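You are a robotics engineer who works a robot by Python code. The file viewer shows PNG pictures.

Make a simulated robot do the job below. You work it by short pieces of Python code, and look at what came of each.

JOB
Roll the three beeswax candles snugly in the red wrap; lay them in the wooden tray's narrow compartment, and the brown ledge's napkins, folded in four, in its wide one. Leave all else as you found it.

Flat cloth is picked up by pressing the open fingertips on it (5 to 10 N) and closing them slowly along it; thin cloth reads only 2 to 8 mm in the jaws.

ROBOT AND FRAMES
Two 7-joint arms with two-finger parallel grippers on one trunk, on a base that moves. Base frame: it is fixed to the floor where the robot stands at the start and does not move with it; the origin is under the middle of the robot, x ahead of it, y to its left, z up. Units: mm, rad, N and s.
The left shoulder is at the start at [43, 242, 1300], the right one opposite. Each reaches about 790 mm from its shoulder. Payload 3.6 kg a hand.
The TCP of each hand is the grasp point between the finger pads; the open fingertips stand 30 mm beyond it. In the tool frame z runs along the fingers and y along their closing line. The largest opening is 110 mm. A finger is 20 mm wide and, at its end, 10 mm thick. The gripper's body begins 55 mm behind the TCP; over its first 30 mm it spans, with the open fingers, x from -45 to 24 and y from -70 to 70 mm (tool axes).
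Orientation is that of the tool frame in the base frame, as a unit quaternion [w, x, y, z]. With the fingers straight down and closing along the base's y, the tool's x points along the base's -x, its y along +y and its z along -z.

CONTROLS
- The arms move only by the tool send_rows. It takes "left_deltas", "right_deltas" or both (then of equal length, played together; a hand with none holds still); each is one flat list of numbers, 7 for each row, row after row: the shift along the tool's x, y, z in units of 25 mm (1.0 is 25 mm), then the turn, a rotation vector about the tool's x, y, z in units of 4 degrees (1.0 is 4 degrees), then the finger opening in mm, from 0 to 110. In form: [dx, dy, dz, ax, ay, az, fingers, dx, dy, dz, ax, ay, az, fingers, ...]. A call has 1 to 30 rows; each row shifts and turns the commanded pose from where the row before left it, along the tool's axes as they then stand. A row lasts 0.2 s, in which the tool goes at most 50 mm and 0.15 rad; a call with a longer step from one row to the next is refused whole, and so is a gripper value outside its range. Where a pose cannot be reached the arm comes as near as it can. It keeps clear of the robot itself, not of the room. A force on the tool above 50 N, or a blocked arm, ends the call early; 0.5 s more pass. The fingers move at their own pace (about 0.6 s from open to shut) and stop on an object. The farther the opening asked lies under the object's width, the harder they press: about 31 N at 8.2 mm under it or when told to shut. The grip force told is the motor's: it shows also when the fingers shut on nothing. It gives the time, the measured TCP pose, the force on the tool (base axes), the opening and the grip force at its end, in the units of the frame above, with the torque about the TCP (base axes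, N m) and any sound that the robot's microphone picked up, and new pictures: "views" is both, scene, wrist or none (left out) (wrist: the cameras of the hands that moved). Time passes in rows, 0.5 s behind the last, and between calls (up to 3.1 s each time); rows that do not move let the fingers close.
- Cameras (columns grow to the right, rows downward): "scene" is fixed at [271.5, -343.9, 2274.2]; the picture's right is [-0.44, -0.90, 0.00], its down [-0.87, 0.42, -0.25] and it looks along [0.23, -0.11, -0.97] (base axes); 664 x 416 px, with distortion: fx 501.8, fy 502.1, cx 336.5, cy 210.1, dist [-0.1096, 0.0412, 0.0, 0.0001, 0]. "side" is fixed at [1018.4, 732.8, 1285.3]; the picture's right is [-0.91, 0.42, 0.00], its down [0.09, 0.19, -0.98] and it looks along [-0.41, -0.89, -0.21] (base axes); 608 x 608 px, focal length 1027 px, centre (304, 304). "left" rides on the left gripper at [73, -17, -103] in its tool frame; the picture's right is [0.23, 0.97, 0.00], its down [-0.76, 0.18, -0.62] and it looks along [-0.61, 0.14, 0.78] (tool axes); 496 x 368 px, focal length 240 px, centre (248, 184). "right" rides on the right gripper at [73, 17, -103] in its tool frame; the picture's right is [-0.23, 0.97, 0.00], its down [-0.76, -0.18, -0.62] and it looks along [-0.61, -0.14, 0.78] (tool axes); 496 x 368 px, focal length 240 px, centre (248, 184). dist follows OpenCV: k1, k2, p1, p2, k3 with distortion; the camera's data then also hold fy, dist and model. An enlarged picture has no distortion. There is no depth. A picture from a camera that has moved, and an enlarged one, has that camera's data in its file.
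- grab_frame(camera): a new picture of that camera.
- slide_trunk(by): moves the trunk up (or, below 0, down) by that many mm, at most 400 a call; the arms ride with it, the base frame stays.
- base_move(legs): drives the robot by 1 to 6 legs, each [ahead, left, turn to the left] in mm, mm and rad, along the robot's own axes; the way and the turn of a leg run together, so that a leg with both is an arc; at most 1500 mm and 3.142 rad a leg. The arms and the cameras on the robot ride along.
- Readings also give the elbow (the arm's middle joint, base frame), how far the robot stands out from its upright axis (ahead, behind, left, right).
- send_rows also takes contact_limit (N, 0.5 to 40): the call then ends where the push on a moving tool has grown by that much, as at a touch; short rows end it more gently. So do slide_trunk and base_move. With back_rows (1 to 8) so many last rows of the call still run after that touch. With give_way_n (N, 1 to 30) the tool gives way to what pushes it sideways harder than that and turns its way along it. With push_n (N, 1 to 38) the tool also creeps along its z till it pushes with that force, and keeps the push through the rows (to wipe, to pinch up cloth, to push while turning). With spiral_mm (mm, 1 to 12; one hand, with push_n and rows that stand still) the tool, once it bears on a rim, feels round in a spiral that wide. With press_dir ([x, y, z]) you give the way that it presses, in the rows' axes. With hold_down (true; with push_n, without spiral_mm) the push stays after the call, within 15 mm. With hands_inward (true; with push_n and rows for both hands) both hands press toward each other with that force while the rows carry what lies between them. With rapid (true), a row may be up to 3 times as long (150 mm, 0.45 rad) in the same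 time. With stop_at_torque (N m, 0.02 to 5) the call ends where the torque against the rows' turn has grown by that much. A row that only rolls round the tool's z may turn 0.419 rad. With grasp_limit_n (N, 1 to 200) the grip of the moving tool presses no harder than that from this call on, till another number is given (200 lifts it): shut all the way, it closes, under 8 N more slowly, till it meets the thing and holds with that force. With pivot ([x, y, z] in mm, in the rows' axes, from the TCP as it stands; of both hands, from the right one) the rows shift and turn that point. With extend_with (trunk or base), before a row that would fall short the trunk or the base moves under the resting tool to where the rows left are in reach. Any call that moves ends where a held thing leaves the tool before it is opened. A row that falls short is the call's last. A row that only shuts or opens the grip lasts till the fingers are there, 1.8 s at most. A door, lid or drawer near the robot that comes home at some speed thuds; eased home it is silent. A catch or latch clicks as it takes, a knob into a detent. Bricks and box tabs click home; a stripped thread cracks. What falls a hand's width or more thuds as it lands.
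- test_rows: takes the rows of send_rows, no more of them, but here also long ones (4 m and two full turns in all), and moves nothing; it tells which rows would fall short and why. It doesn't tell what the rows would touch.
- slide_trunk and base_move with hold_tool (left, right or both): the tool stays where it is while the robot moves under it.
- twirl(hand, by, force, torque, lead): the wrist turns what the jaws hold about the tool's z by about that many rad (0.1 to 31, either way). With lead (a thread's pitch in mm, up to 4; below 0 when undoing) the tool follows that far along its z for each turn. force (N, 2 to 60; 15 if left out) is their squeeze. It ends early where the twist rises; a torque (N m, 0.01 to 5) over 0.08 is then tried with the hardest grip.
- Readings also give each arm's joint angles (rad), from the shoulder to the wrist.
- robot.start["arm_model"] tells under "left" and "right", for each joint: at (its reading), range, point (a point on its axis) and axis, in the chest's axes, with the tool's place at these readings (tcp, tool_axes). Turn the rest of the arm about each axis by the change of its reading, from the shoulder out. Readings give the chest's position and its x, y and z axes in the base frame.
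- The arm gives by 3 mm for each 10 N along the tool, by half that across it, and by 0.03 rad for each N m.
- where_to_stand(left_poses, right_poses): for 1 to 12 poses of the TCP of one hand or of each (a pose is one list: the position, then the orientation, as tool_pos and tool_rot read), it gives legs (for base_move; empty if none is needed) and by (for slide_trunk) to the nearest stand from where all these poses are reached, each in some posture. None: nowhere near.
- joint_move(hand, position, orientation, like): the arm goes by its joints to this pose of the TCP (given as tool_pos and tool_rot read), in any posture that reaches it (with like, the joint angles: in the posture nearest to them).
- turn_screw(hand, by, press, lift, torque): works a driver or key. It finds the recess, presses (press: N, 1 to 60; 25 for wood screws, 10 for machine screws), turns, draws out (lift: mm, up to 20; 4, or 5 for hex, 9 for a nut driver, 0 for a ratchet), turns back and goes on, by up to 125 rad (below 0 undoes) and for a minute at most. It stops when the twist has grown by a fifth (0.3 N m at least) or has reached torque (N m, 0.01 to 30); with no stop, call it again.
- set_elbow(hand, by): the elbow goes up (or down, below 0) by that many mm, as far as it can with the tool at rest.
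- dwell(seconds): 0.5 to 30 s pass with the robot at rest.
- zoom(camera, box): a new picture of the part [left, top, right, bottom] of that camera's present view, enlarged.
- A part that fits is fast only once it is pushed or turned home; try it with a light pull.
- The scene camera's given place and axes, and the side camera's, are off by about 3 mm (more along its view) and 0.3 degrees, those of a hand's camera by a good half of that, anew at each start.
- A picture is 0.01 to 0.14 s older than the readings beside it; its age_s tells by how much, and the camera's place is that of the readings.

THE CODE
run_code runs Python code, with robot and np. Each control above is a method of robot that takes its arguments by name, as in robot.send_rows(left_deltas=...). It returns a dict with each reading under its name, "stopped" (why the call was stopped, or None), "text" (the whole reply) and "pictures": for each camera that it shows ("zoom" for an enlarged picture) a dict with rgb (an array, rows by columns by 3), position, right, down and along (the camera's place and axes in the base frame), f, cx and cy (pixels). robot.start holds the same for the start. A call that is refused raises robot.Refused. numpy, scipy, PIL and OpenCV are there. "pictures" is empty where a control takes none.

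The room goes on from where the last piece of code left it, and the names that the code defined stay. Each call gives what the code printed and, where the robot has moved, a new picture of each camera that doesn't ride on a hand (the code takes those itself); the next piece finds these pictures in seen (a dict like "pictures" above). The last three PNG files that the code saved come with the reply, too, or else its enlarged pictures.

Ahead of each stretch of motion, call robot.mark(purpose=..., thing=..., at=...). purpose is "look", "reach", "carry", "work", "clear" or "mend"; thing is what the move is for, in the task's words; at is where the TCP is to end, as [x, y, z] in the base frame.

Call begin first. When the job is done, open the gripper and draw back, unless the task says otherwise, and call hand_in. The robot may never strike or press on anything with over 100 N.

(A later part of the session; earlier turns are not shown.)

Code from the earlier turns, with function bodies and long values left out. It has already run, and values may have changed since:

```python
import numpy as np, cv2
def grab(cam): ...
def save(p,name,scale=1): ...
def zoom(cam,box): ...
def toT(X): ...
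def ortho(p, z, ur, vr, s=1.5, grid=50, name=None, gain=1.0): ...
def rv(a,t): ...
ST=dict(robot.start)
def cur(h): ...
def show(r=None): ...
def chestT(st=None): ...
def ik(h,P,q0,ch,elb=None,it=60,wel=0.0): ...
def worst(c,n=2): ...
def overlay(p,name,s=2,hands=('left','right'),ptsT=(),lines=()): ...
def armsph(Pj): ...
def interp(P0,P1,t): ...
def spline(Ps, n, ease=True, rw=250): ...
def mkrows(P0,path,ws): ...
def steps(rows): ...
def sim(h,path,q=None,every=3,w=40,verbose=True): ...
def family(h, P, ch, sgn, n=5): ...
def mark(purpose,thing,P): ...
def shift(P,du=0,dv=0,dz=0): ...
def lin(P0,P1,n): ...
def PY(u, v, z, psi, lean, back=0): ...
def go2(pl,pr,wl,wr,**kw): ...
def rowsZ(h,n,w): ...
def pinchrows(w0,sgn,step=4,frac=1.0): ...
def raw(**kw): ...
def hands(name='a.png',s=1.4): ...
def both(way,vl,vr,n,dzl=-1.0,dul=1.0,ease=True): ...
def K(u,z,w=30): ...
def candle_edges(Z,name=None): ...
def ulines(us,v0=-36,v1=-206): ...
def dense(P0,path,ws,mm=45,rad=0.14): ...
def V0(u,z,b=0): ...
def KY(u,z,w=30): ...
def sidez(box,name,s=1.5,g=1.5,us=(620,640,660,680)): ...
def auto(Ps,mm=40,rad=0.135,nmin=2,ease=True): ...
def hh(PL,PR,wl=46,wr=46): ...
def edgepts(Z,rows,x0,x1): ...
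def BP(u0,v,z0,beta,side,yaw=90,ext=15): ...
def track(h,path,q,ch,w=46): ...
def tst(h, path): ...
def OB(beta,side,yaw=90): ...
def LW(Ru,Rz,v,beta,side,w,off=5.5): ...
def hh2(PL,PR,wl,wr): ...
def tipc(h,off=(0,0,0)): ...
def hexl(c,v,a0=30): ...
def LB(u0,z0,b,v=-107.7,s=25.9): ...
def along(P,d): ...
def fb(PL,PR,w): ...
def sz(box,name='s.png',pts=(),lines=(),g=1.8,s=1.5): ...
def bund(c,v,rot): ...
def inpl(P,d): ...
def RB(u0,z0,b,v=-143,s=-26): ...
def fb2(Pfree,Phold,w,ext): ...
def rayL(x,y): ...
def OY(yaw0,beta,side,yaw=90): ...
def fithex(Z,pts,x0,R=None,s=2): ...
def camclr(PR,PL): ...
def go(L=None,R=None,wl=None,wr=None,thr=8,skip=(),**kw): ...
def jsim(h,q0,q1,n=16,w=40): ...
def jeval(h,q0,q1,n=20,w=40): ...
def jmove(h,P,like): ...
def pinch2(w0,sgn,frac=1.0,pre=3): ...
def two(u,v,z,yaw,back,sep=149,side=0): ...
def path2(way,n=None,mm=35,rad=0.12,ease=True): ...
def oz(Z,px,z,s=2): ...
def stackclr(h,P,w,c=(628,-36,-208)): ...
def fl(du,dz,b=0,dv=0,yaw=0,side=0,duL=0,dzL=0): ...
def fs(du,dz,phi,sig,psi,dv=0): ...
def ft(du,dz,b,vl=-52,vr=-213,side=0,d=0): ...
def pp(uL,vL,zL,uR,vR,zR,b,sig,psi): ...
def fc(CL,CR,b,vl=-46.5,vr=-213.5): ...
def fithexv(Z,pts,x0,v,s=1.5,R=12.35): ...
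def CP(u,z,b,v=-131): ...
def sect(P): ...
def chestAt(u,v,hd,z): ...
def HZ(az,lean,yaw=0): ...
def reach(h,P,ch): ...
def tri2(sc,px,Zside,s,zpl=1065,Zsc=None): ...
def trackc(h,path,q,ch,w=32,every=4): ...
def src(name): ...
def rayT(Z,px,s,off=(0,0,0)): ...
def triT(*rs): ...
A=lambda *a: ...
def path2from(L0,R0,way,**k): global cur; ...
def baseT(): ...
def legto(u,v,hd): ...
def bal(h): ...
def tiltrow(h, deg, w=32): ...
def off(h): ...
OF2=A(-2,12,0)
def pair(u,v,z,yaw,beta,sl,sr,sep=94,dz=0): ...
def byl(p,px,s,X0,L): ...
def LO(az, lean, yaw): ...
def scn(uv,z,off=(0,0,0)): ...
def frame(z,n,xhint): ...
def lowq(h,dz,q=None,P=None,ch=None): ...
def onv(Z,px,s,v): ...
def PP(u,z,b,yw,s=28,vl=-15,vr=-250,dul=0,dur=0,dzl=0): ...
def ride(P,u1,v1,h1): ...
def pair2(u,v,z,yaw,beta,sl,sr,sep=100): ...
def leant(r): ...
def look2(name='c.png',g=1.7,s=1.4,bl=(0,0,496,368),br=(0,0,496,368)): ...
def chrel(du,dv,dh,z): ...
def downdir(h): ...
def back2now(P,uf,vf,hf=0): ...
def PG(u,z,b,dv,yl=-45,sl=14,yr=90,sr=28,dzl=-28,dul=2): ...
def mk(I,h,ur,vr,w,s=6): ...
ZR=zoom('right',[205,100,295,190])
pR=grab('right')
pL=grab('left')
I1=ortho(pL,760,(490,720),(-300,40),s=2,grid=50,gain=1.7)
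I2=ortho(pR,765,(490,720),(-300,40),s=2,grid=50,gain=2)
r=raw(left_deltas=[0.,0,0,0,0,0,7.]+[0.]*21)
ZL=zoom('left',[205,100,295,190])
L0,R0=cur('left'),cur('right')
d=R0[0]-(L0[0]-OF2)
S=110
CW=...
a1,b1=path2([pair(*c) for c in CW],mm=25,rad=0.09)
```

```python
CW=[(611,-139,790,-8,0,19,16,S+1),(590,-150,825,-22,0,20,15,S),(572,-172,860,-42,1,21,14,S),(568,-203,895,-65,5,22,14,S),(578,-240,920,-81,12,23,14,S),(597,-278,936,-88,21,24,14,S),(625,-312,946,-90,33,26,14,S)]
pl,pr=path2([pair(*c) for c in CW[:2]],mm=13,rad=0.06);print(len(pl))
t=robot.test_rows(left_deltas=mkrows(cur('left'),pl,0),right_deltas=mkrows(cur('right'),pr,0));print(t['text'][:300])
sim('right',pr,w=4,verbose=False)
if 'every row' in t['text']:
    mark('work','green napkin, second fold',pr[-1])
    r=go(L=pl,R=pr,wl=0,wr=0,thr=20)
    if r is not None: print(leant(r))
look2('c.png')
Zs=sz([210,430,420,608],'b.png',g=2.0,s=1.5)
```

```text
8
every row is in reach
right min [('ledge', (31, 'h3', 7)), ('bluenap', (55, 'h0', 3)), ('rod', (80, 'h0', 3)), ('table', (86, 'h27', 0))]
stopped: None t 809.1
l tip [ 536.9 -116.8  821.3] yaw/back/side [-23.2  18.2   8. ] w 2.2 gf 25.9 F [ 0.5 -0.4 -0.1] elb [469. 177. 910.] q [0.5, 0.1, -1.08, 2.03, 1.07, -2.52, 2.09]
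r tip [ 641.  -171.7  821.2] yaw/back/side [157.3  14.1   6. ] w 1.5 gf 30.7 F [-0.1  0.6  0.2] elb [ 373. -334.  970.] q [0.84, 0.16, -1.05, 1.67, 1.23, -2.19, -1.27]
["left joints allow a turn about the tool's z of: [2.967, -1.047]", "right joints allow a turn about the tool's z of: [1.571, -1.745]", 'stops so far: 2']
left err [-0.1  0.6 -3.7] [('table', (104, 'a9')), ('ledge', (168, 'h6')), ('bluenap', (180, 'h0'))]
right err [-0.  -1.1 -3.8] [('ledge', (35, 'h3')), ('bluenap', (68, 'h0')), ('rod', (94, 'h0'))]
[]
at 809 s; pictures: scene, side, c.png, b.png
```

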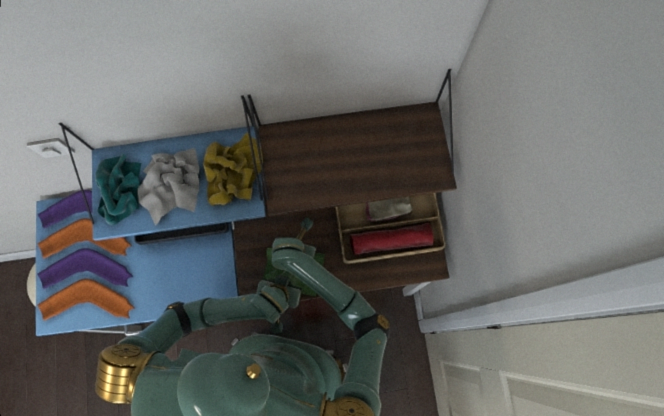

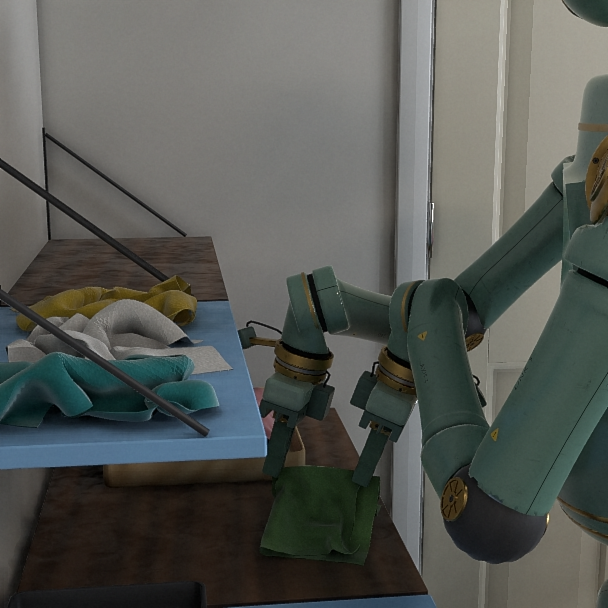

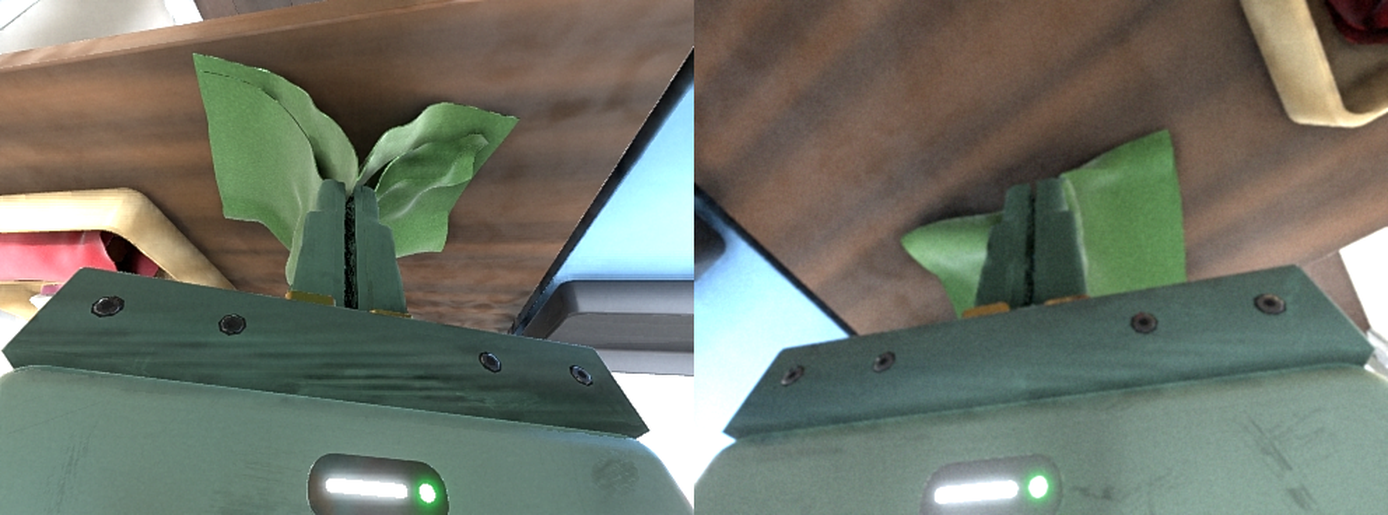

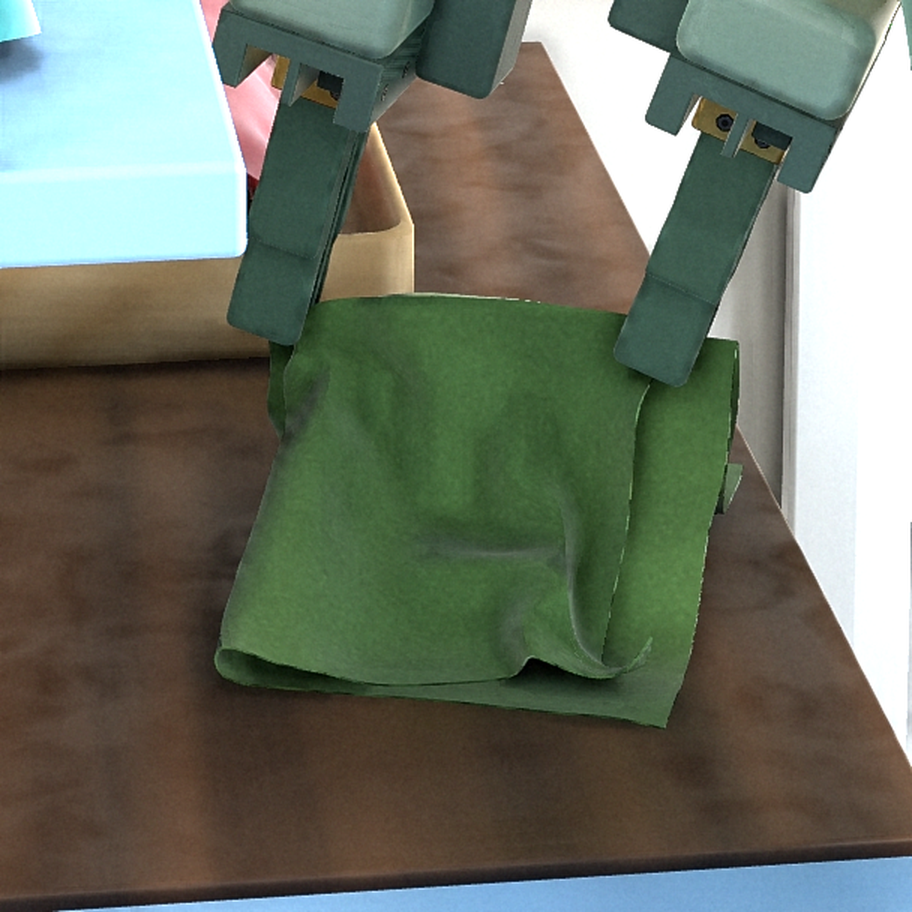

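```python
pl,pr=path2([pair(*c) for c in CW[2:5]],mm=20,rad=0.085);print(len(pl))
t=robot.test_rows(left_deltas=mkrows(cur('left'),pl,0),right_deltas=mkrows(cur('right'),pr,0));print(t['text'][:300])
sim('right',pr,w=4,verbose=False)
if 'every row' in t['text']:
    mark('carry','green napkin',pr[-1])
    r=go(L=pl,R=pr,wl=0,wr=0,thr=20)
    if r is not None: print(leant(r))
look2('c.png')
Zs=sz([210,340,440,570],'b.png',g=2.0,s=1.5)
```

```text
16
every row is in reach
right min [('ledge', (30, 'h3', 2)), ('bluenap', (71, 'h0', 0)), ('rod', (96, 'h0', 0)), ('frame', (128, 'a9', 15))]
stopped: None t 812.8
l tip [ 566.8 -174.4  920.2] yaw/back/side [-86.3  14.8  21.6] w 2.2 gf 26.0 F [-0.3 -1.7 -0.6] elb [549. 147. 966.] q [0.82, 0.1, -1.04, 2.06, 1.35, -2.39, 1.1]
r tip [ 586.7 -293.7  920.5] yaw/back/side [95.9 13.5 12.2] w 1.5 gf 30.8 F [ 0.1  1.6 -0.4] elb [ 350. -457. 1054.] q [1.11, 0.57, -1.11, 2.06, 1.76, -2.42, 0.06]
["left joints allow a turn about the tool's z of: [2.967, -1.745]", "right joints allow a turn about the tool's z of: [2.967, -3.142]", 'stops so far: 2']
left err [-0.6 -0.7  0.2] [('ledge', (84, 'h23')), ('bluenap', (100, 'h25')), ('rod', (127, 'h23'))]
right err [0.1 0.7 0.5] [('ledge', (61, 'h9')), ('frame', (111, 'a9')), ('wallR', (123, 'a9'))]
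[]
at 814 s; pictures: scene, side, c.png, b.png
```

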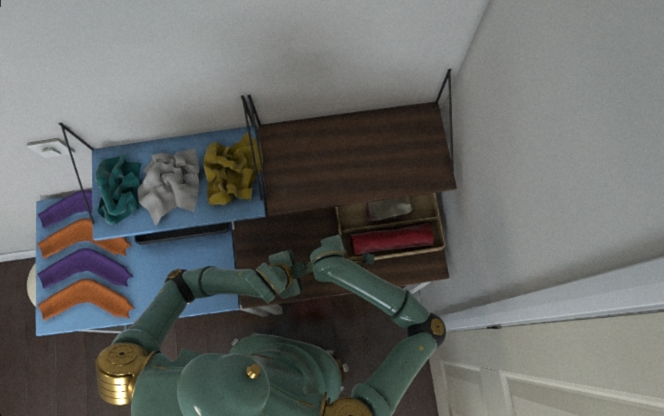

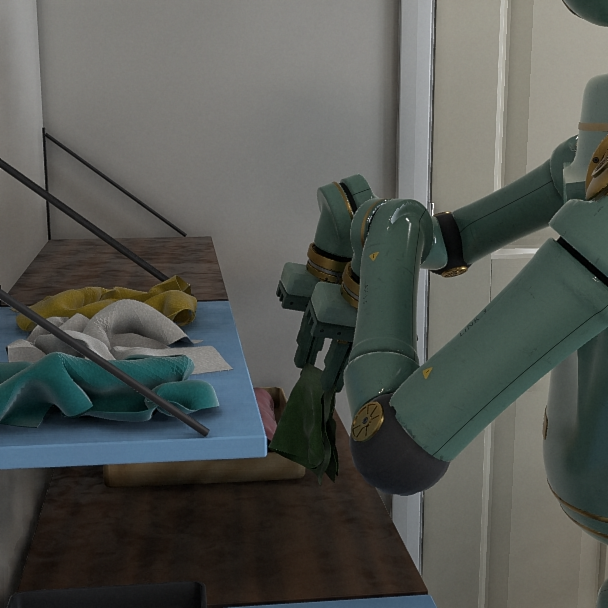

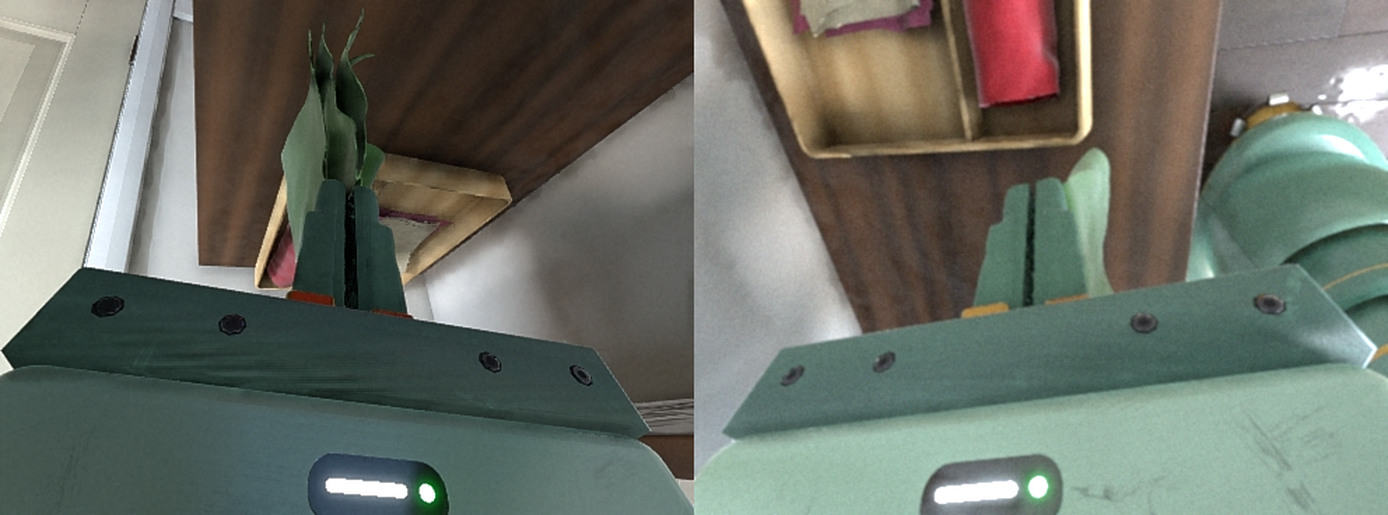

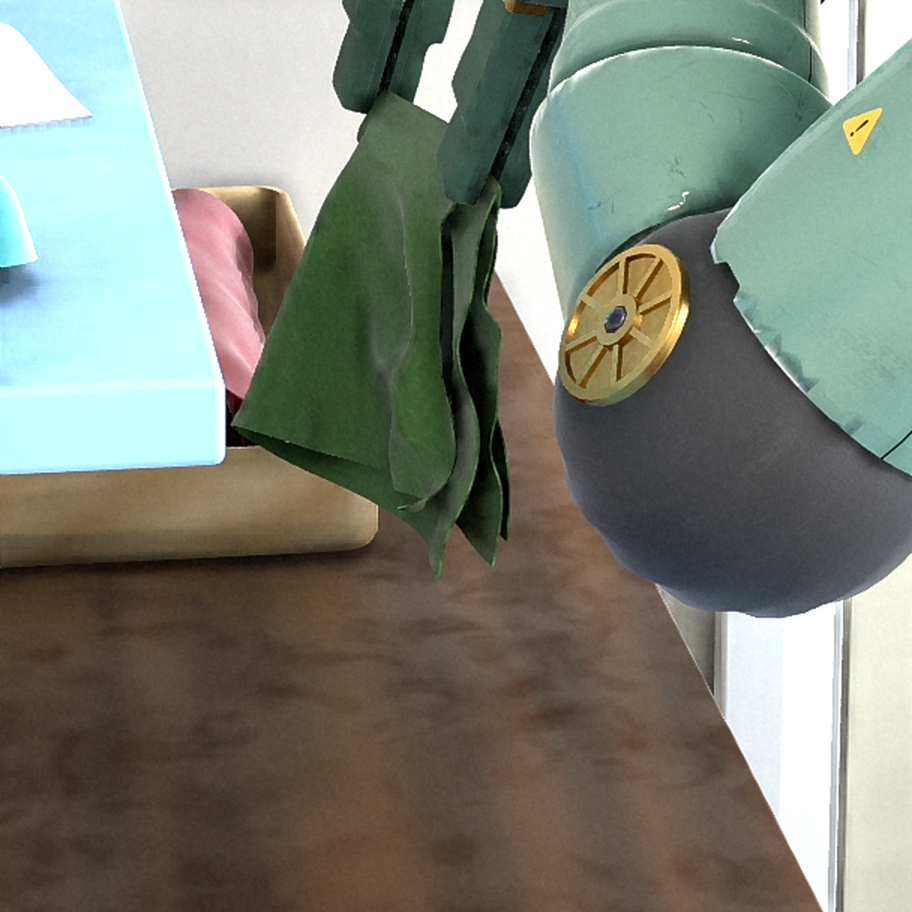

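```python
for px,v in(((438,572),-165),((492,565),-165),((507,540),-170),((232,427),-285),((410,505),-185)): print(onv(Zs,px,1.5,v).round())
S=107
CW1=[(597,-278,936,-88,21,24,14,S),(625,-312,948,-90,33,26,14,S)]
a1,b1=path2([pair(*c) for c in CW1],mm=30,rad=0.1)
ql=trackc('left',a1,np.array(ST['left_joint angles']),chestT(),w=4,every=0);qr=trackc('right',b1,np.array(ST['right_joint angles']),chestT(),w=4,every=0)
cT,AxT=chestT();print(cT)
def chrel2(du,dv,dh,z):
    cA=chestAt(203,13,-21,cT[2]);cB=chestAt(203+du,13+dv,-21+dh,z)
    return (cT+cB[0]-cA[0],AxT@cA[1].T@cB[1])
V=-477
for du,dv,dh,z in((0,-68,0,1201),(15,-75,0,1201),(0,-75,0,1140),(10,-80,0,1140),(10,-80,0,1100)):
    ch=chrel2(du,dv,dh,z);print('-----',du,dv,dh,z,ch[0].round())
    La,Ra=shift(a1[-1],du,dv),shift(b1[-1],du,dv)
    qs={}
    for h,q,P in(('left',ql,La),('right',qr,Ra)):
        for f in np.linspace(0,1,5):
            q,e,Pj=ik(h,P,q,chrel2(du,dv,dh,cT[2]+f*(z-cT[2])))
        qs[h]=q
    CW2=[(685,-432,944,-90,58,28,13,S),(740,-466,934,-90,72,29,12,S),(790,V,930,-90,79,30,12,S),(830,V,928,-90,81,30,12,S),(865,V,922,-90,81,30,12,S)]
    a2,b2=path2from(La,Ra,[pair(*c) for c in CW2],mm=30,rad=0.1)
    trackc('left',a2,qs['left'],ch,w=4,every=4);trackc('right',b2,qs['right'],ch,w=4,every=4)
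```

```text
[ 582. -165.  804.]
[ 566. -165.  806.]
[ 560. -170.  812.]
[ 636. -285.  810.]
[ 589. -185.  819.]
left min [('ledge', (54, 'h25', 5)), ('bluenap', (86, 'a9', 5)), ('rod', (113, 'h25', 2))]
right min [('ledge', (57, 'h7', 5)), ('frame', (97, 'a9', 2)), ('wallR', (102, 'a9', 5))]
[ 248.    -3.2 1200.8]
----- 0 -68 0 1201 [ 248.  -71. 1201.]
0 [ 628. -320.  948.] e0 elb [ 571.   41. 1002.] [0.99, 0.01, -1.2, 1.82, 0.88, -2.01, 0.64]
4 [ 669. -356.  945.] e0 elb [ 580.   25. 1023.] [1.09, -0.02, -1.39, 1.63, 0.53, -1.76, 0.57]
8 [ 751. -405.  933.] e0 elb [ 575.  -16. 1054.] [1.22, -0.15, -1.64, 1.12, 0.11, -1.34, 0.62]
12 [ 837. -412.  927.] e0 elb [ 555.  -52. 1071.] [1.27, -0.29, -1.79, 0.59, -0.12, -0.93, 0.74]
14 [ 863. -412.  922.] e128 elb [ 559.  -50. 1075.] [1.28, -0.28, -1.7, 0.34, -0.32, -0.83, 0.8]
left min [('ledge', (-7, 'a14', 14)), ('bluenap', (34, 'a13', 14)), ('rod', (52, 'a13', 14))]
0 [ 630. -439.  948.] e0 elb [ 283. -548. 1031.] [0.88, 0.73, -0.85, 2.13, 1.16, -1.96, -0.25]
4 [ 671. -475.  945.] e0 elb [ 246. -553. 1020.] [0.74, 0.81, -0.8, 2.05, 0.69, -1.39, -0.44]
8 [ 753. -524.  933.] e0 elb [ 261. -525.  992.] [0.69, 0.67, -0.74, 1.63, 0.1, -0.66, -0.5]
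12 [ 839. -530.  927.] e0 elb [ 338. -471.  985.] [0.83, 0.39, -0.67, 1.14, -0.23, -0.31, -0.52]
14 [ 865. -530.  922.] e0 elb [ 368. -452.  995.] [0.9, 0.29, -0.64, 0.95, -0.32, -0.21, -0.54]
right min [('ledge', (11, 'h7', 8)), ('wallR', (27, 'a9', 3)), ('frame', (39, 'a9', 0))]
----- 15 -75 0 1201 [ 263.  -78. 1201.]
0 [ 640. -326.  948.] e0 elb [ 585.   34. 1001.] [0.99, 0.01, -1.2, 1.83, 0.88, -2.02, 0.64]
4 [ 671. -357.  945.] e0 elb [ 592.   21. 1018.] [1.07, -0.01, -1.4, 1.68, 0.54, -1.81, 0.6]
8 [ 751. -405.  933.] e0 elb [ 593.  -16. 1050.] [1.21, -0.12, -1.65, 1.21, 0.13, -1.42, 0.65]
12 [ 837. -412.  927.] e0 elb [ 584.  -42. 1068.] [1.28, -0.22, -1.79, 0.77, -0.07, -1.06, 0.73]
14 [ 863. -412.  922.] e0 elb [ 570.  -59. 1071.] [1.28, -0.29, -1.83, 0.55, -0.13, -0.89, 0.77]
left min [('ledge', (12, 'h25', 7)), ('bluenap', (49, 'a11', 12)), ('tray', (68, 'h9', 14))]
0 [ 642. -445.  948.] e0 elb [ 297. -556. 1031.] [0.88, 0.74, -0.85, 2.14, 1.16, -1.97, -0.24]
4 [ 673. -476.  945.] e0 elb [ 253. -563. 1021.] [0.72, 0.83, -0.8, 2.1, 0.68, -1.41, -0.41]
8 [ 753. -524.  933.] e0 elb [ 263. -537.  992.] [0.65, 0.71, -0.75, 1.7, 0.08, -0.69, -0.44]
12 [ 839. -530.  927.] e0 elb [ 337. -486.  980.] [0.79, 0.43, -0.69, 1.25, -0.24, -0.37, -0.45]
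14 [ 865. -530.  922.] e0 elb [ 365. -469.  987.] [0.85, 0.34, -0.68, 1.07, -0.32, -0.29, -0.46]
right min [('ledge', (11, 'h7', 8)), ('wallR', (17, 'a9', 4)), ('frame', (25, 'a9', 0))]
----- 0 -75 0 1140 [ 263.  -84. 1140.]
0 [ 628. -326.  948.] e0 elb [580.   4. 949.] [1.06, -0.07, -1.07, 1.92, 1.07, -2.33, 0.75]
4 [ 669. -357.  945.] e0 elb [602.   7. 976.] [1.19, -0.03, -1.3, 1.78, 0.71, -2.0, 0.61]
8 [ 751. -405.  933.] e0 elb [ 613.  -13. 1014.] [1.35, -0.07, -1.58, 1.38, 0.28, -1.54, 0.58]
12 [ 837. -412.  927.] e0 elb [ 615.  -24. 1034.] [1.43, -0.11, -1.71, 1.03, 0.1, -1.18, 0.61]
14 [ 863. -412.  922.] e0 elb [ 612.  -32. 1038.] [1.44, -0.14, -1.74, 0.9, 0.06, -1.06, 0.62]
left min [('ledge', (12, 'h25', 7)), ('bluenap', (28, 'a11', 14)), ('rod', (55, 'a12', 14))]
0 [ 630. -445.  948.] e0 elb [ 315. -569.  994.] [1.05, 0.74, -0.8, 2.22, 1.44, -2.22, -0.07]
4 [ 671. -476.  945.] e0 elb [ 272. -567.  964.] [0.83, 0.78, -0.68, 2.18, 0.89, -1.65, -0.4]
8 [ 753. -524.  933.] e0 elb [ 271. -547.  938.] [0.74, 0.71, -0.65, 1.83, 0.31, -0.87, -0.58]
12 [ 839. -530.  927.] e0 elb [ 339. -506.  932.] [0.88, 0.48, -0.67, 1.41, 0.06, -0.56, -0.63]
14 [ 865. -530.  922.] e0 elb [ 364. -493.  939.] [0.94, 0.41, -0.69, 1.26, 0.02, -0.49, -0.65]
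right min [('frame', (5, 'a9', 0)), ('ledge', (11, 'h7', 8)), ('wallR', (11, 'a9', 0))]
----- 10 -80 0 1140 [ 273.  -89. 1140.]
0 [ 636. -330.  948.] e0 elb [589.  -1. 948.] [1.05, -0.07, -1.07, 1.92, 1.08, -2.34, 0.75]
4 [ 670. -357.  945.] e0 elb [611.   3. 973.] [1.17, -0.03, -1.3, 1.81, 0.72, -2.04, 0.64]
8 [ 751. -405.  933.] e0 elb [ 624.  -15. 1012.] [1.34, -0.06, -1.59, 1.43, 0.3, -1.59, 0.6]
12 [ 837. -412.  927.] e0 elb [ 629.  -23. 1034.] [1.43, -0.08, -1.72, 1.1, 0.12, -1.24, 0.63]
14 [ 863. -412.  922.] e0 elb [ 627.  -29. 1038.] [1.44, -0.11, -1.75, 0.98, 0.09, -1.12, 0.64]
left min [('ledge', (3, 'a12', 14)), ('bluenap', (18, 'a11', 14)), ('rod', (46, 'a12', 14))]
0 [ 638. -449.  948.] e0 elb [ 324. -574.  994.] [1.05, 0.74, -0.8, 2.23, 1.44, -2.22, -0.06]
4 [ 672. -476.  945.] e0 elb [ 277. -574.  965.] [0.82, 0.8, -0.68, 2.22, 0.89, -1.67, -0.37]
8 [ 753. -524.  933.] e0 elb [ 273. -555.  938.] [0.72, 0.73, -0.66, 1.88, 0.3, -0.9, -0.54]
12 [ 839. -530.  927.] e0 elb [ 340. -515.  929.] [0.85, 0.5, -0.68, 1.47, 0.05, -0.59, -0.59]
14 [ 865. -530.  922.] e0 elb [ 364. -503.  936.] [0.92, 0.43, -0.7, 1.33, 0.02, -0.52, -0.61]
right min [('frame', (-4, 'a9', 0)), ('wallR', (6, 'a9', 0)), ('ledge', (11, 'h7', 8))]
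----- 10 -80 0 1100 [ 283.  -93. 1100.]
0 [ 636. -330.  948.] e0 elb [589. -28. 915.] [1.09, -0.16, -0.98, 1.96, 1.24, -2.6, 0.87]
4 [ 670. -357.  945.] e0 elb [622. -13. 945.] [1.24, -0.07, -1.24, 1.87, 0.85, -2.2, 0.68]
8 [ 751. -405.  933.] e0 elb [643. -18. 991.] [1.44, -0.05, -1.55, 1.53, 0.41, -1.69, 0.6]
12 [ 837. -412.  927.] e0 elb [ 652.  -18. 1014.] [1.53, -0.04, -1.69, 1.25, 0.23, -1.34, 0.59]
14 [ 863. -412.  922.] e0 elb [ 651.  -21. 1018.] [1.54, -0.05, -1.71, 1.14, 0.2, -1.23, 0.59]
left min [('ledge', (-11, 'a9', 13)), ('bluenap', (4, 'a9', 13)), ('rod', (37, 'a11', 14))]
0 [ 638. -449.  948.] e0 elb [ 347. -585.  979.] [1.2, 0.75, -0.79, 2.27, 1.66, -2.37, 0.08]
4 [ 672. -476.  945.] e0 elb [ 301. -573.  925.] [0.89, 0.75, -0.58, 2.28, 1.05, -1.87, -0.34]
8 [ 753. -524.  933.] e0 elb [ 285. -555.  895.] [0.74, 0.7, -0.54, 1.98, 0.45, -1.04, -0.63]
12 [ 839. -530.  927.] e0 elb [ 348. -520.  889.] [0.88, 0.5, -0.59, 1.6, 0.22, -0.73, -0.71]
14 [ 865. -530.  922.] e0 elb [ 370. -510.  896.] [0.94, 0.44, -0.62, 1.46, 0.19, -0.66, -0.74]
right min [('frame', (-17, 'a9', 0)), ('wallR', (-5, 'a9', 0)), ('ledge', (11, 'h7', 8))]
at 814 s; pictures: none, as the robot has not moved
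```

```python
V=-476
CW1=[(597,-278,936,-88,21,24,14,S),(625,-312,946,-90,33,27,14,S)]
a1,b1=path2([pair(*c) for c in CW1],mm=30,rad=0.1)
ql=trackc('left',a1,np.array(ST['left_joint angles']),chestT(),w=4,every=0);qr=trackc('right',b1,np.array(ST['right_joint angles']),chestT(),w=4,every=2)
for du,dv,dzr in((8,-70,-45),(8,-70,-70)):
    ch=chrel2(du,dv,0,cT[2]);print('-----',du,dv,ch[0].round())
    La,Ra=shift(a1[-1],du,dv),shift(b1[-1],du,dv)
    q2=lowq('right',dzr,q=qr,P=b1[-1])
    CW2=[(685,-432,940,-90,58,30,13,S),(738,-465,926,-90,71,32,12,S),(785,V,920,-90,76,33,12,S),(825,V,918,-90,78,33,12,S),(856,V,912,-90,78,33,12,S)]
    CW3=[(852,V,897,-90,77,33,12,S),(838,V,890,-90,74,33,12,S),(818,V,891,-90,69,33,12,S),(798,V,891,-90,64,32,12,S),(778,V,885,-90,57,31,12,S),(757,V,864,-90,47,30,12,S),(735,V,838,-90,37,29,12,S),(718,V,819,-90,31,28,12,S)]
    a2,b2=path2from(La,Ra,[pair(*c) for c in CW2+CW3],mm=30,rad=0.1);print(len(a2),min(hh2(x,y,4,4)[0] for x,y in zip(a2,b2)))
    if dzr==-45: trackc('left',a2,ql,ch,w=4,every=3)
    trackc('right',b2,q2,ch,w=4,every=3)
```

```text
left min [('ledge', (54, 'h25', 5)), ('bluenap', (86, 'a9', 5)), ('rod', (112, 'h25', 3))]
0 [ 589. -304.  925.] e0 elb [ 342. -462. 1053.] [1.09, 0.6, -1.08, 2.07, 1.71, -2.4, 0.05]
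2 [ 600. -333.  937.] e0 elb [ 319. -472. 1046.] [1.02, 0.66, -0.98, 2.11, 1.55, -2.3, 0.0]
4 [ 618. -359.  944.] e0 elb [ 296. -477. 1035.] [0.93, 0.71, -0.88, 2.13, 1.3, -2.11, -0.16]
5 [ 625. -366.  946.] e0 elb [ 290. -478. 1032.] [0.91, 0.72, -0.86, 2.12, 1.23, -2.04, -0.21]
right min [('ledge', (57, 'h7', 5)), ('frame', (97, 'a9', 2)), ('wallR', (102, 'a9', 5))]
----- 8 -70 [ 256.  -73. 1201.]
25 37
0 [ 634. -321.  946.] e0 elb [ 579.   43. 1000.] [0.98, 0.02, -1.2, 1.84, 0.86, -1.98, 0.62]
3 [ 653. -342.  944.] e0 elb [ 584.   36. 1009.] [1.03, 0.01, -1.31, 1.75, 0.65, -1.84, 0.58]
6 [ 689. -371.  939.] e0 elb [ 590.   22. 1026.] [1.11, -0.02, -1.47, 1.56, 0.37, -1.62, 0.56]
9 [ 753. -405.  923.] e0 elb [ 588.   -6. 1047.] [1.2, -0.11, -1.64, 1.17, 0.08, -1.29, 0.62]
12 [ 832. -410.  917.] e0 elb [ 579.  -33. 1065.] [1.26, -0.2, -1.75, 0.76, -0.11, -0.94, 0.7]
15 [ 815. -410.  891.] e0 elb [ 580.  -27. 1060.] [1.24, -0.18, -1.7, 0.82, 0.03, -0.92, 0.62]
18 [ 767. -410.  878.] e0 elb [ 586.  -18. 1058.] [1.23, -0.15, -1.57, 1.01, 0.39, -1.08, 0.47]
21 [ 740. -410.  846.] e0 elb [ 581.  -22. 1054.] [1.2, -0.16, -1.52, 0.98, 0.62, -1.07, 0.39]
24 [ 716. -410.  819.] e0 elb [ 572.  -28. 1048.] [1.18, -0.19, -1.49, 0.93, 0.76, -1.06, 0.32]
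left min [('ledge', (18, 'h25', 8)), ('roll', (34, 'h9', 24)), ('tray', (46, 'h9', 14))]
0 [ 636. -440.  946.] e0 elb [ 288. -515.  987.] [0.72, 0.59, -0.63, 2.13, 1.11, -2.09, -0.36]
3 [ 655. -461.  944.] e0 elb [ 259. -524.  984.] [0.63, 0.66, -0.6, 2.12, 0.84, -1.71, -0.52]
6 [ 691. -490.  939.] e0 elb [ 237. -525.  980.] [0.55, 0.7, -0.58, 1.99, 0.52, -1.2, -0.64]
9 [ 755. -524.  923.] e0 elb [ 262. -505.  967.] [0.58, 0.59, -0.57, 1.64, 0.19, -0.67, -0.73]
12 [ 834. -530.  917.] e0 elb [ 335. -468.  974.] [0.76, 0.38, -0.59, 1.22, -0.0, -0.38, -0.79]
15 [ 817. -530.  891.] e0 elb [ 328. -490.  987.] [0.8, 0.47, -0.73, 1.28, 0.22, -0.56, -0.78]
18 [ 769. -530.  878.] e0 elb [ 310. -523. 1007.] [0.84, 0.6, -0.82, 1.47, 0.61, -0.96, -0.8]
21 [ 742. -530.  846.] e0 elb [ 317. -525. 1015.] [0.89, 0.61, -0.87, 1.45, 0.82, -1.19, -0.83]
24 [ 718. -530.  819.] e0 elb [ 321. -524. 1016.] [0.9, 0.6, -0.89, 1.41, 0.94, -1.33, -0.84]
right min [('ledge', (18, 'h7', 9)), ('wallR', (34, 'h3', 10)), ('frame', (45, 'a9', 21))]
----- 8 -70 [ 256.  -73. 1201.]
25 37
0 [ 636. -440.  946.] e0 elb [ 290. -487.  963.] [0.64, 0.49, -0.51, 2.13, 1.07, -2.17, -0.44]
3 [ 655. -461.  944.] e0 elb [ 259. -500.  963.] [0.56, 0.57, -0.49, 2.12, 0.82, -1.76, -0.61]
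6 [ 691. -490.  939.] e0 elb [ 237. -505.  961.] [0.49, 0.61, -0.47, 1.99, 0.53, -1.22, -0.75]
9 [ 755. -524.  923.] e0 elb [ 262. -489.  955.] [0.54, 0.53, -0.48, 1.64, 0.24, -0.67, -0.86]
12 [ 834. -530.  917.] e0 elb [ 335. -458.  967.] [0.74, 0.34, -0.51, 1.22, 0.07, -0.38, -0.94]
15 [ 817. -530.  891.] e0 elb [ 327. -478.  976.] [0.76, 0.42, -0.62, 1.28, 0.26, -0.57, -0.92]
18 [ 769. -530.  878.] e0 elb [ 309. -507.  991.] [0.78, 0.54, -0.68, 1.47, 0.61, -1.0, -0.91]
21 [ 742. -530.  846.] e0 elb [ 316. -510.  997.] [0.81, 0.55, -0.72, 1.45, 0.79, -1.24, -0.91]
24 [ 718. -530.  819.] e0 elb [ 319. -508.  998.] [0.82, 0.54, -0.75, 1.41, 0.89, -1.39, -0.91]
right min [('ledge', (18, 'h7', 9)), ('wallR', (34, 'h3', 10)), ('roll', (45, 'h23', 24))]
at 814 s; pictures: none, as the robot has not moved
```

```python
t=robot.test_rows(left_deltas=mkrows(cur('left'),a1,0),right_deltas=mkrows(cur('right'),b1,0));print(t['text'][:300])
if 'every row' in t['text']:
    mark('carry','green napkin',shift(b1[-1],8,-70))
    r=go(L=a1,R=b1,wl=0,wr=0,thr=20)
    if r is not None and r['stopped'] is None and not leant(r):
        er=toT(ST['right_elbow'])
        if er[1]<-450:
            r=robot.set_elbow(hand='right',by=float(np.clip(978-er[2],-80,-20)));show(r);print(leant(r))
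        if r['stopped'] is None and toT(ST['left_elbow'])[0]<600 and toT(ST['right_elbow'])[1]>-460 and ST['left_grip_width']>1 and ST['right_grip_width']>1:
            hb=baseT()[2];d=rv([0,0,1],-np.radians(hb))[:2,:2]@A(8,-70)
            r=robot.base_move(legs=[[float(d[0]),float(d[1]),0.0]]);show(r);print(leant(r),chestT()[0],baseT())
look2('c.png')
```

```text
every row is in reach
stopped: None t 815.2
l tip [ 623.3 -246.4  946. ] yaw/back/side [-106.6   28.8   31.3] w 2.2 gf 26.1 F [-0.3 -1.9 -0.6] elb [ 572.  115. 1000.] q [0.98, 0.04, -1.17, 1.85, 0.92, -2.0, 0.64]
r tip [ 625.6 -365.6  946.4] yaw/back/side [81.3 32.  16.5] w 1.5 gf 30.4 F [0.1 1.8 0.4] elb [ 291. -481. 1037.] q [0.93, 0.73, -0.89, 2.12, 1.23, -2.03, -0.2]
["left joints allow a turn about the tool's z of: [4.538, -1.396]", "right joints allow a turn about the tool's z of: [4.014, -2.967]", 'stops so far: 2']
left err [0.3 0.1 0. ] [('ledge', (53, 'h25')), ('bluenap', (84, 'a9')), ('rod', (112, 'h25'))]
right err [ 0.6 -0.1  0.4] [('ledge', (57, 'h7')), ('frame', (95, 'a9')), ('wallR', (99, 'a9'))]
stopped: None t 816.4
l tip [ 622.5 -246.7  946.2] yaw/back/side [-106.8   29.2   31.5] w 2.2 gf 26.5 F [-0.1 -2.8 -0.6] elb [572. 115. 999.] q [0.98, 0.03, -1.18, 1.86, 0.92, -2.0, 0.64]
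r tip [ 625.5 -364.9  946.1] yaw/back/side [81.7 32.  16.3] w 1.5 gf 30.6 F [0.2 3.2 0.5] elb [ 290. -422.  970.] q [0.68, 0.49, -0.55, 2.12, 1.16, -2.25, -0.36]
[]
stopped: None t 817.8
l tip [ 631.5 -315.7  945.7] yaw/back/side [-106.8   29.2   31.5] w 2.2 gf 26.2 F [-0.3 -3.6 -0.4] elb [580.  48. 999.] q [0.98, 0.03, -1.18, 1.86, 0.92, -2.0, 0.64]
r tip [ 634.1 -433.9  945.4] yaw/back/side [81.4 31.9 16.3] w 1.5 gf 30.9 F [0.  2.9 0.5] elb [ 299. -490.  970.] q [0.68, 0.49, -0.55, 2.12, 1.17, -2.26, -0.35]
[] [ 256.7  -73.  1200.6] (np.float64(207.07399640069076), np.float64(-50.86816307521551), np.float64(-20.788172273765156))
at 818 s; pictures: scene, side, c.png
```

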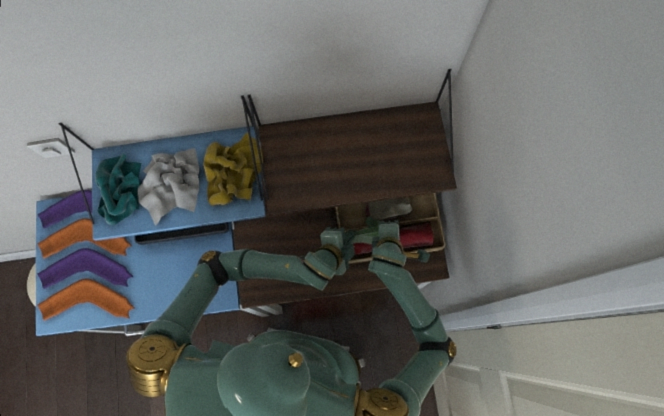

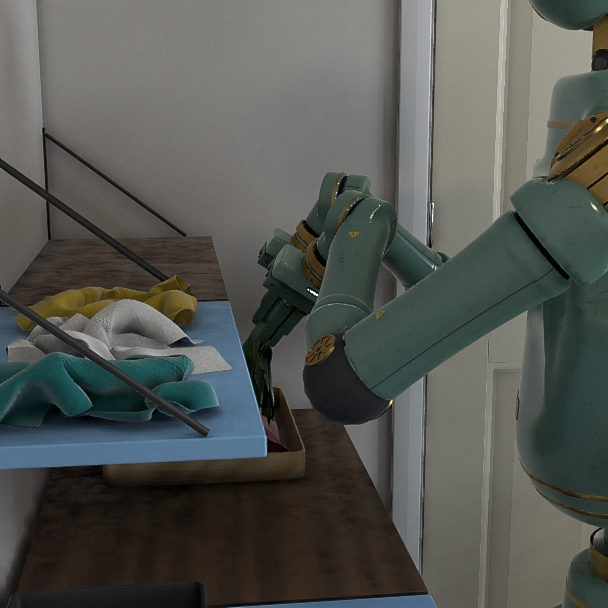

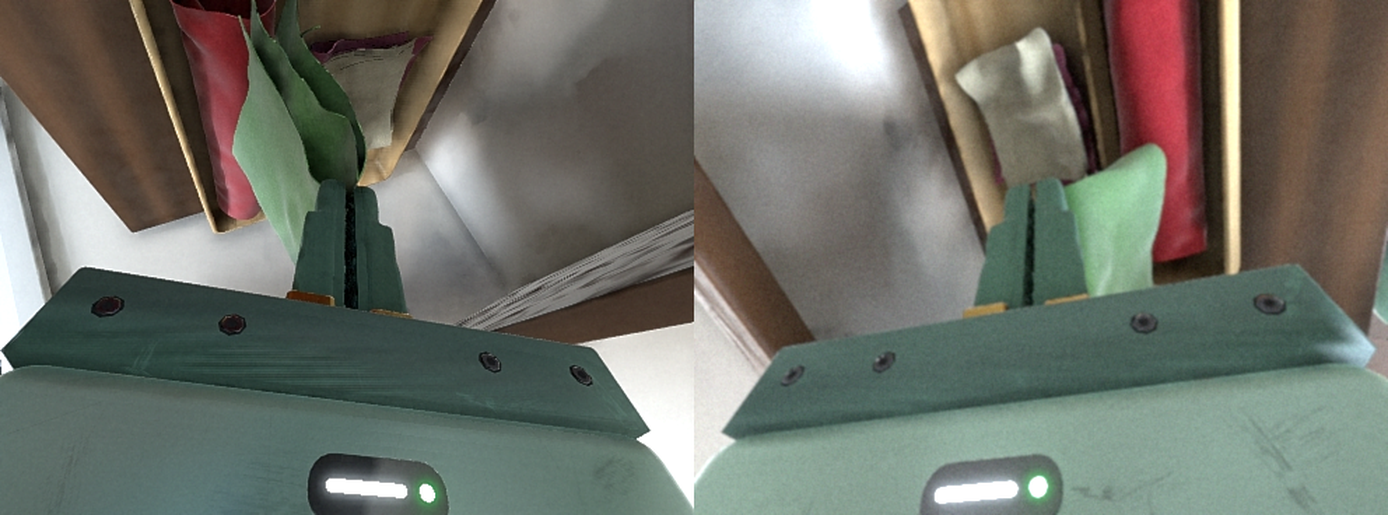

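```python
S=103;V=-477
CW2=[(685,-432,940,-90,58,30,13,S),(738,-465,926,-90,71,32,12,S),(785,V,920,-90,76,33,12,S),(825,V,918,-90,78,33,12,S),(856,V,912,-90,78,33,12,S)]
pl,pr=path2([pair(*c) for c in CW2],mm=22,rad=0.085);print(len(pl),min(hh2(x,y,4,4)[0] for x,y in zip(pl,pr)))
ql=sim('left',pl,w=4,every=4);qr=sim('right',pr,w=4,every=4)
t=robot.test_rows(left_deltas=mkrows(cur('left'),pl,0),right_deltas=mkrows(cur('right'),pr,0));print(t['text'][:400])
if 'every row' in t['text']:
    mark('carry','green napkin',pr[-1])
    r=go(L=pl,R=pr,wl=0,wr=0,thr=16)
    if r is not None: print(leant(r))
look2('c.png',bl=(0,0,300,240),br=(196,0,496,240))
```

```text
18 36
0 [ 634. -320.  946.] e0 elb [ 581.   45. 1001.] [0.99, 0.03, -1.2, 1.84, 0.87, -1.98, 0.63] [('ledge', (46, 'h25')), ('bluenap', (75, 'a9'))]
4 [ 658. -348.  943.] e0 elb [ 586.   33. 1014.] [1.05, 0.01, -1.35, 1.72, 0.6, -1.8, 0.58] [('ledge', (42, 'h25')), ('bluenap', (66, 'a9'))]
8 [ 712. -389.  932.] e0 elb [ 590.    8. 1037.] [1.16, -0.06, -1.55, 1.4, 0.25, -1.48, 0.58] [('ledge', (19, 'h25')), ('bluenap', (57, 'a9'))]
12 [ 787. -414.  920.] e0 elb [ 584.  -21. 1057.] [1.24, -0.16, -1.71, 0.98, -0.02, -1.13, 0.66] [('ledge', (20, 'h24')), ('bluenap', (60, 'a11'))]
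16 [ 845. -414.  914.] e0 elb [ 570.  -45. 1068.] [1.27, -0.25, -1.78, 0.62, -0.14, -0.85, 0.73] [('ledge', (24, 'a14')), ('bluenap', (53, 'a12'))]
17 [ 854. -414.  912.] e0 elb [ 563.  -54. 1069.] [1.27, -0.29, -1.8, 0.52, -0.18, -0.78, 0.76] [('ledge', (23, 'a14')), ('bluenap', (55, 'a12'))]
left min [('ledge', (18, 'h25', 9)), ('bluenap', (52, 'a12', 15)), ('tray', (62, 'h9', 17)), ('roll', (67, 'h9', 11))]
0 [ 637. -438.  945.] e0 elb [ 292. -494.  969.] [0.66, 0.51, -0.54, 2.13, 1.1, -2.17, -0.41] [('ledge', (50, 'h7')), ('frame', (83, 'a9'))]
4 [ 661. -463.  943.] e0 elb [ 254. -508.  967.] [0.56, 0.61, -0.51, 2.11, 0.78, -1.66, -0.61] [('ledge', (49, 'h7')), ('wallR', (72, 'a9'))]
8 [ 714. -504.  932.] e0 elb [ 239. -507.  963.] [0.5, 0.62, -0.5, 1.87, 0.39, -0.98, -0.76] [('ledge', (27, 'h7')), ('wallR', (60, 'h3'))]
12 [ 789. -528.  920.] e0 elb [ 291. -480.  958.] [0.62, 0.47, -0.52, 1.47, 0.13, -0.52, -0.85] [('ledge', (19, 'h8')), ('wallR', (35, 'h3'))]
16 [ 847. -528.  914.] e0 elb [ 349. -456.  973.] [0.78, 0.32, -0.54, 1.14, 0.03, -0.34, -0.9] [('ledge', (26, 'h10')), ('wallR', (35, 'h3'))]
17 [ 856. -528.  912.] e0 elb [ 358. -451.  978.] [0.81, 0.3, -0.55, 1.08, 0.01, -0.31, -0.91] [('ledge', (28, 'h10')), ('wallR', (35, 'h3'))]
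right min [('ledge', (18, 'h7', 10)), ('wallR', (35, 'h3', 12)), ('tray', (66, 'h23', 17)), ('roll', (68, 'h25', 12))]
every row is in reach
stopped: None t 823.5
l tip [ 854.5 -412.4  912. ] yaw/back/side [-158.6   55.1   72.2] w 2.2 gf 26.1 F [-0.1 -1.4 -0.3] elb [ 564.  -51. 1068.] q [1.26, -0.28, -1.78, 0.54, -0.18, -0.78, 0.74]
r tip [ 856.1 -528.7  911.9] yaw/back/side [45.6 72.7 46. ] w 1.5 gf 31.3 F [-0.1  1.4  0.1] elb [ 358. -452.  978.] q [0.82, 0.3, -0.56, 1.08, -0.01, -0.32, -0.87]
["left joints allow a turn about the tool's z of: [4.014, -2.618]", "right joints allow a turn about the tool's z of: [5.76, -4.363]", 'stops so far: 2']
left err [0.5 1.1 0. ] [('ledge', (22, 'a14')), ('bluenap', (54, 'a12')), ('tray', (62, 'h9'))]
right err [ 0.1 -0.2 -0.1] [('ledge', (28, 'h10')), ('wallR', (35, 'h3')), ('tray', (66, 'h23'))]
[]
at 824 s; pictures: scene, side, c.png
```

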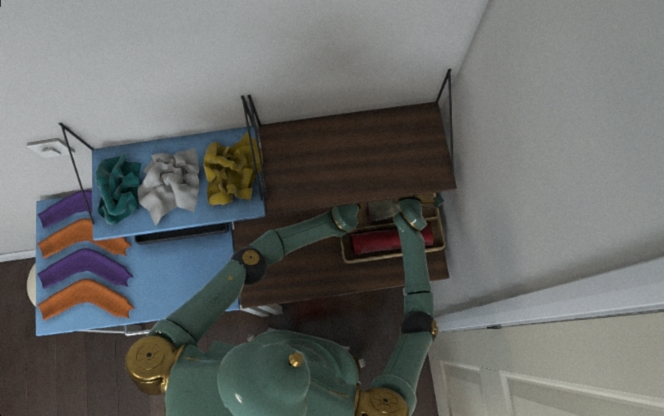

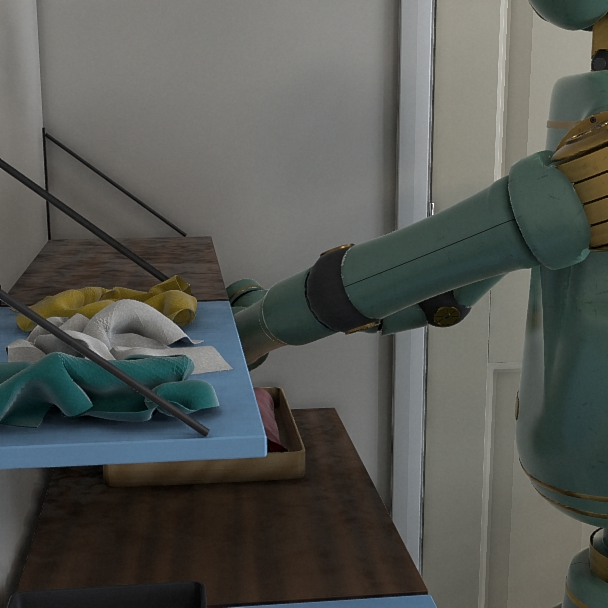

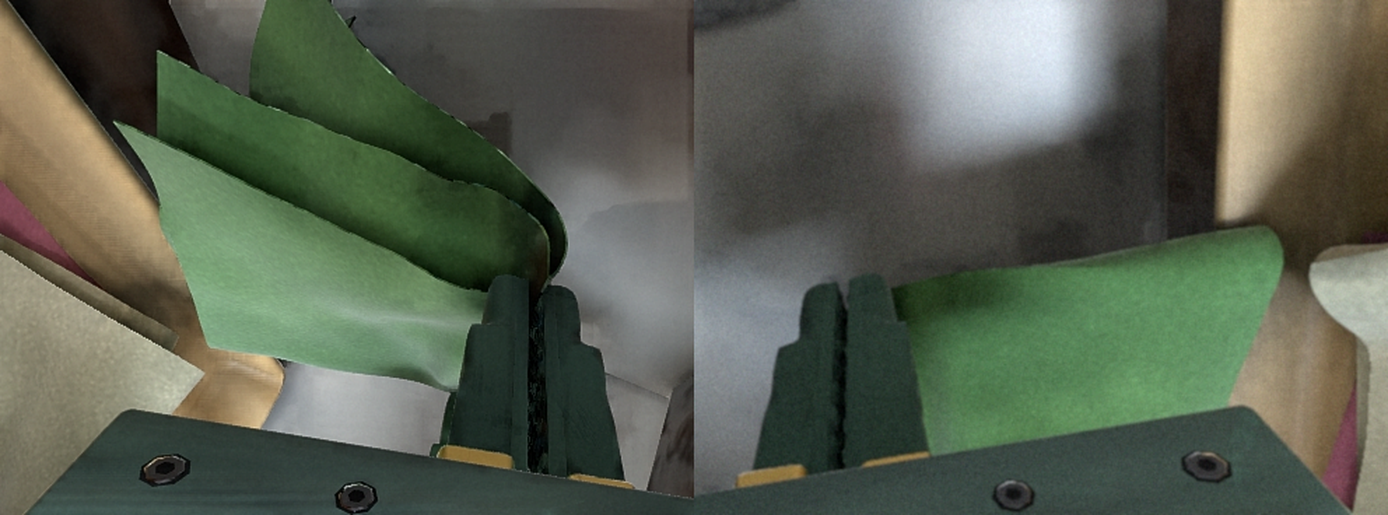

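```python
ZL=zoom('left',[0,0,300,240]);ZR=zoom('right',[196,0,496,240])
print('closed corner',triT(rayT(ZL,(208,348),1.4,-OF2),rayT(ZR,(585,245),1.4)))
print('stack corner',triT(rayT(ZL,(203,373),1.4,-OF2),rayT(ZR,(618,262),1.4)))
for px in((114,122),(158,52),(265,0)): print(px,[ (onv(ZL,px,1.4,v)-OF2).round() for v in(-385,-395,-405)])
for px in((0,250),(100,310),(175,347)): print(px,[ (oz(ZL,px,z,1.4)-OF2).round() for z in(780,790,800)])
look2('c.png')
```

```text
closed corner (array([ 834.8, -520.6,  790.8]), [3.2, 3.2])
stack corner (array([ 822.9, -518.9,  794.6]), [2.0, 2.0])
(114, 122) [array([ 845., -397.,  810.]), array([ 851., -407.,  801.]), array([ 857., -417.,  792.])]
(158, 52) [array([ 867., -397.,  807.]), array([ 875., -407.,  798.]), array([ 883., -417.,  788.])]
(265, 0) [array([ 895., -397.,  819.]), array([ 906., -407.,  810.]), array([ 917., -417.,  801.])]
(0, 250) [array([ 817., -429.,  780.]), array([ 814., -418.,  790.]), array([ 811., -408.,  800.])]
(100, 310) [array([ 820., -469.,  780.]), array([ 817., -455.,  790.]), array([ 814., -441.,  800.])]
(175, 347) [array([ 827., -515.,  780.]), array([ 823., -497.,  790.]), array([ 820., -480.,  800.])]
at 824 s; pictures: c.png
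```

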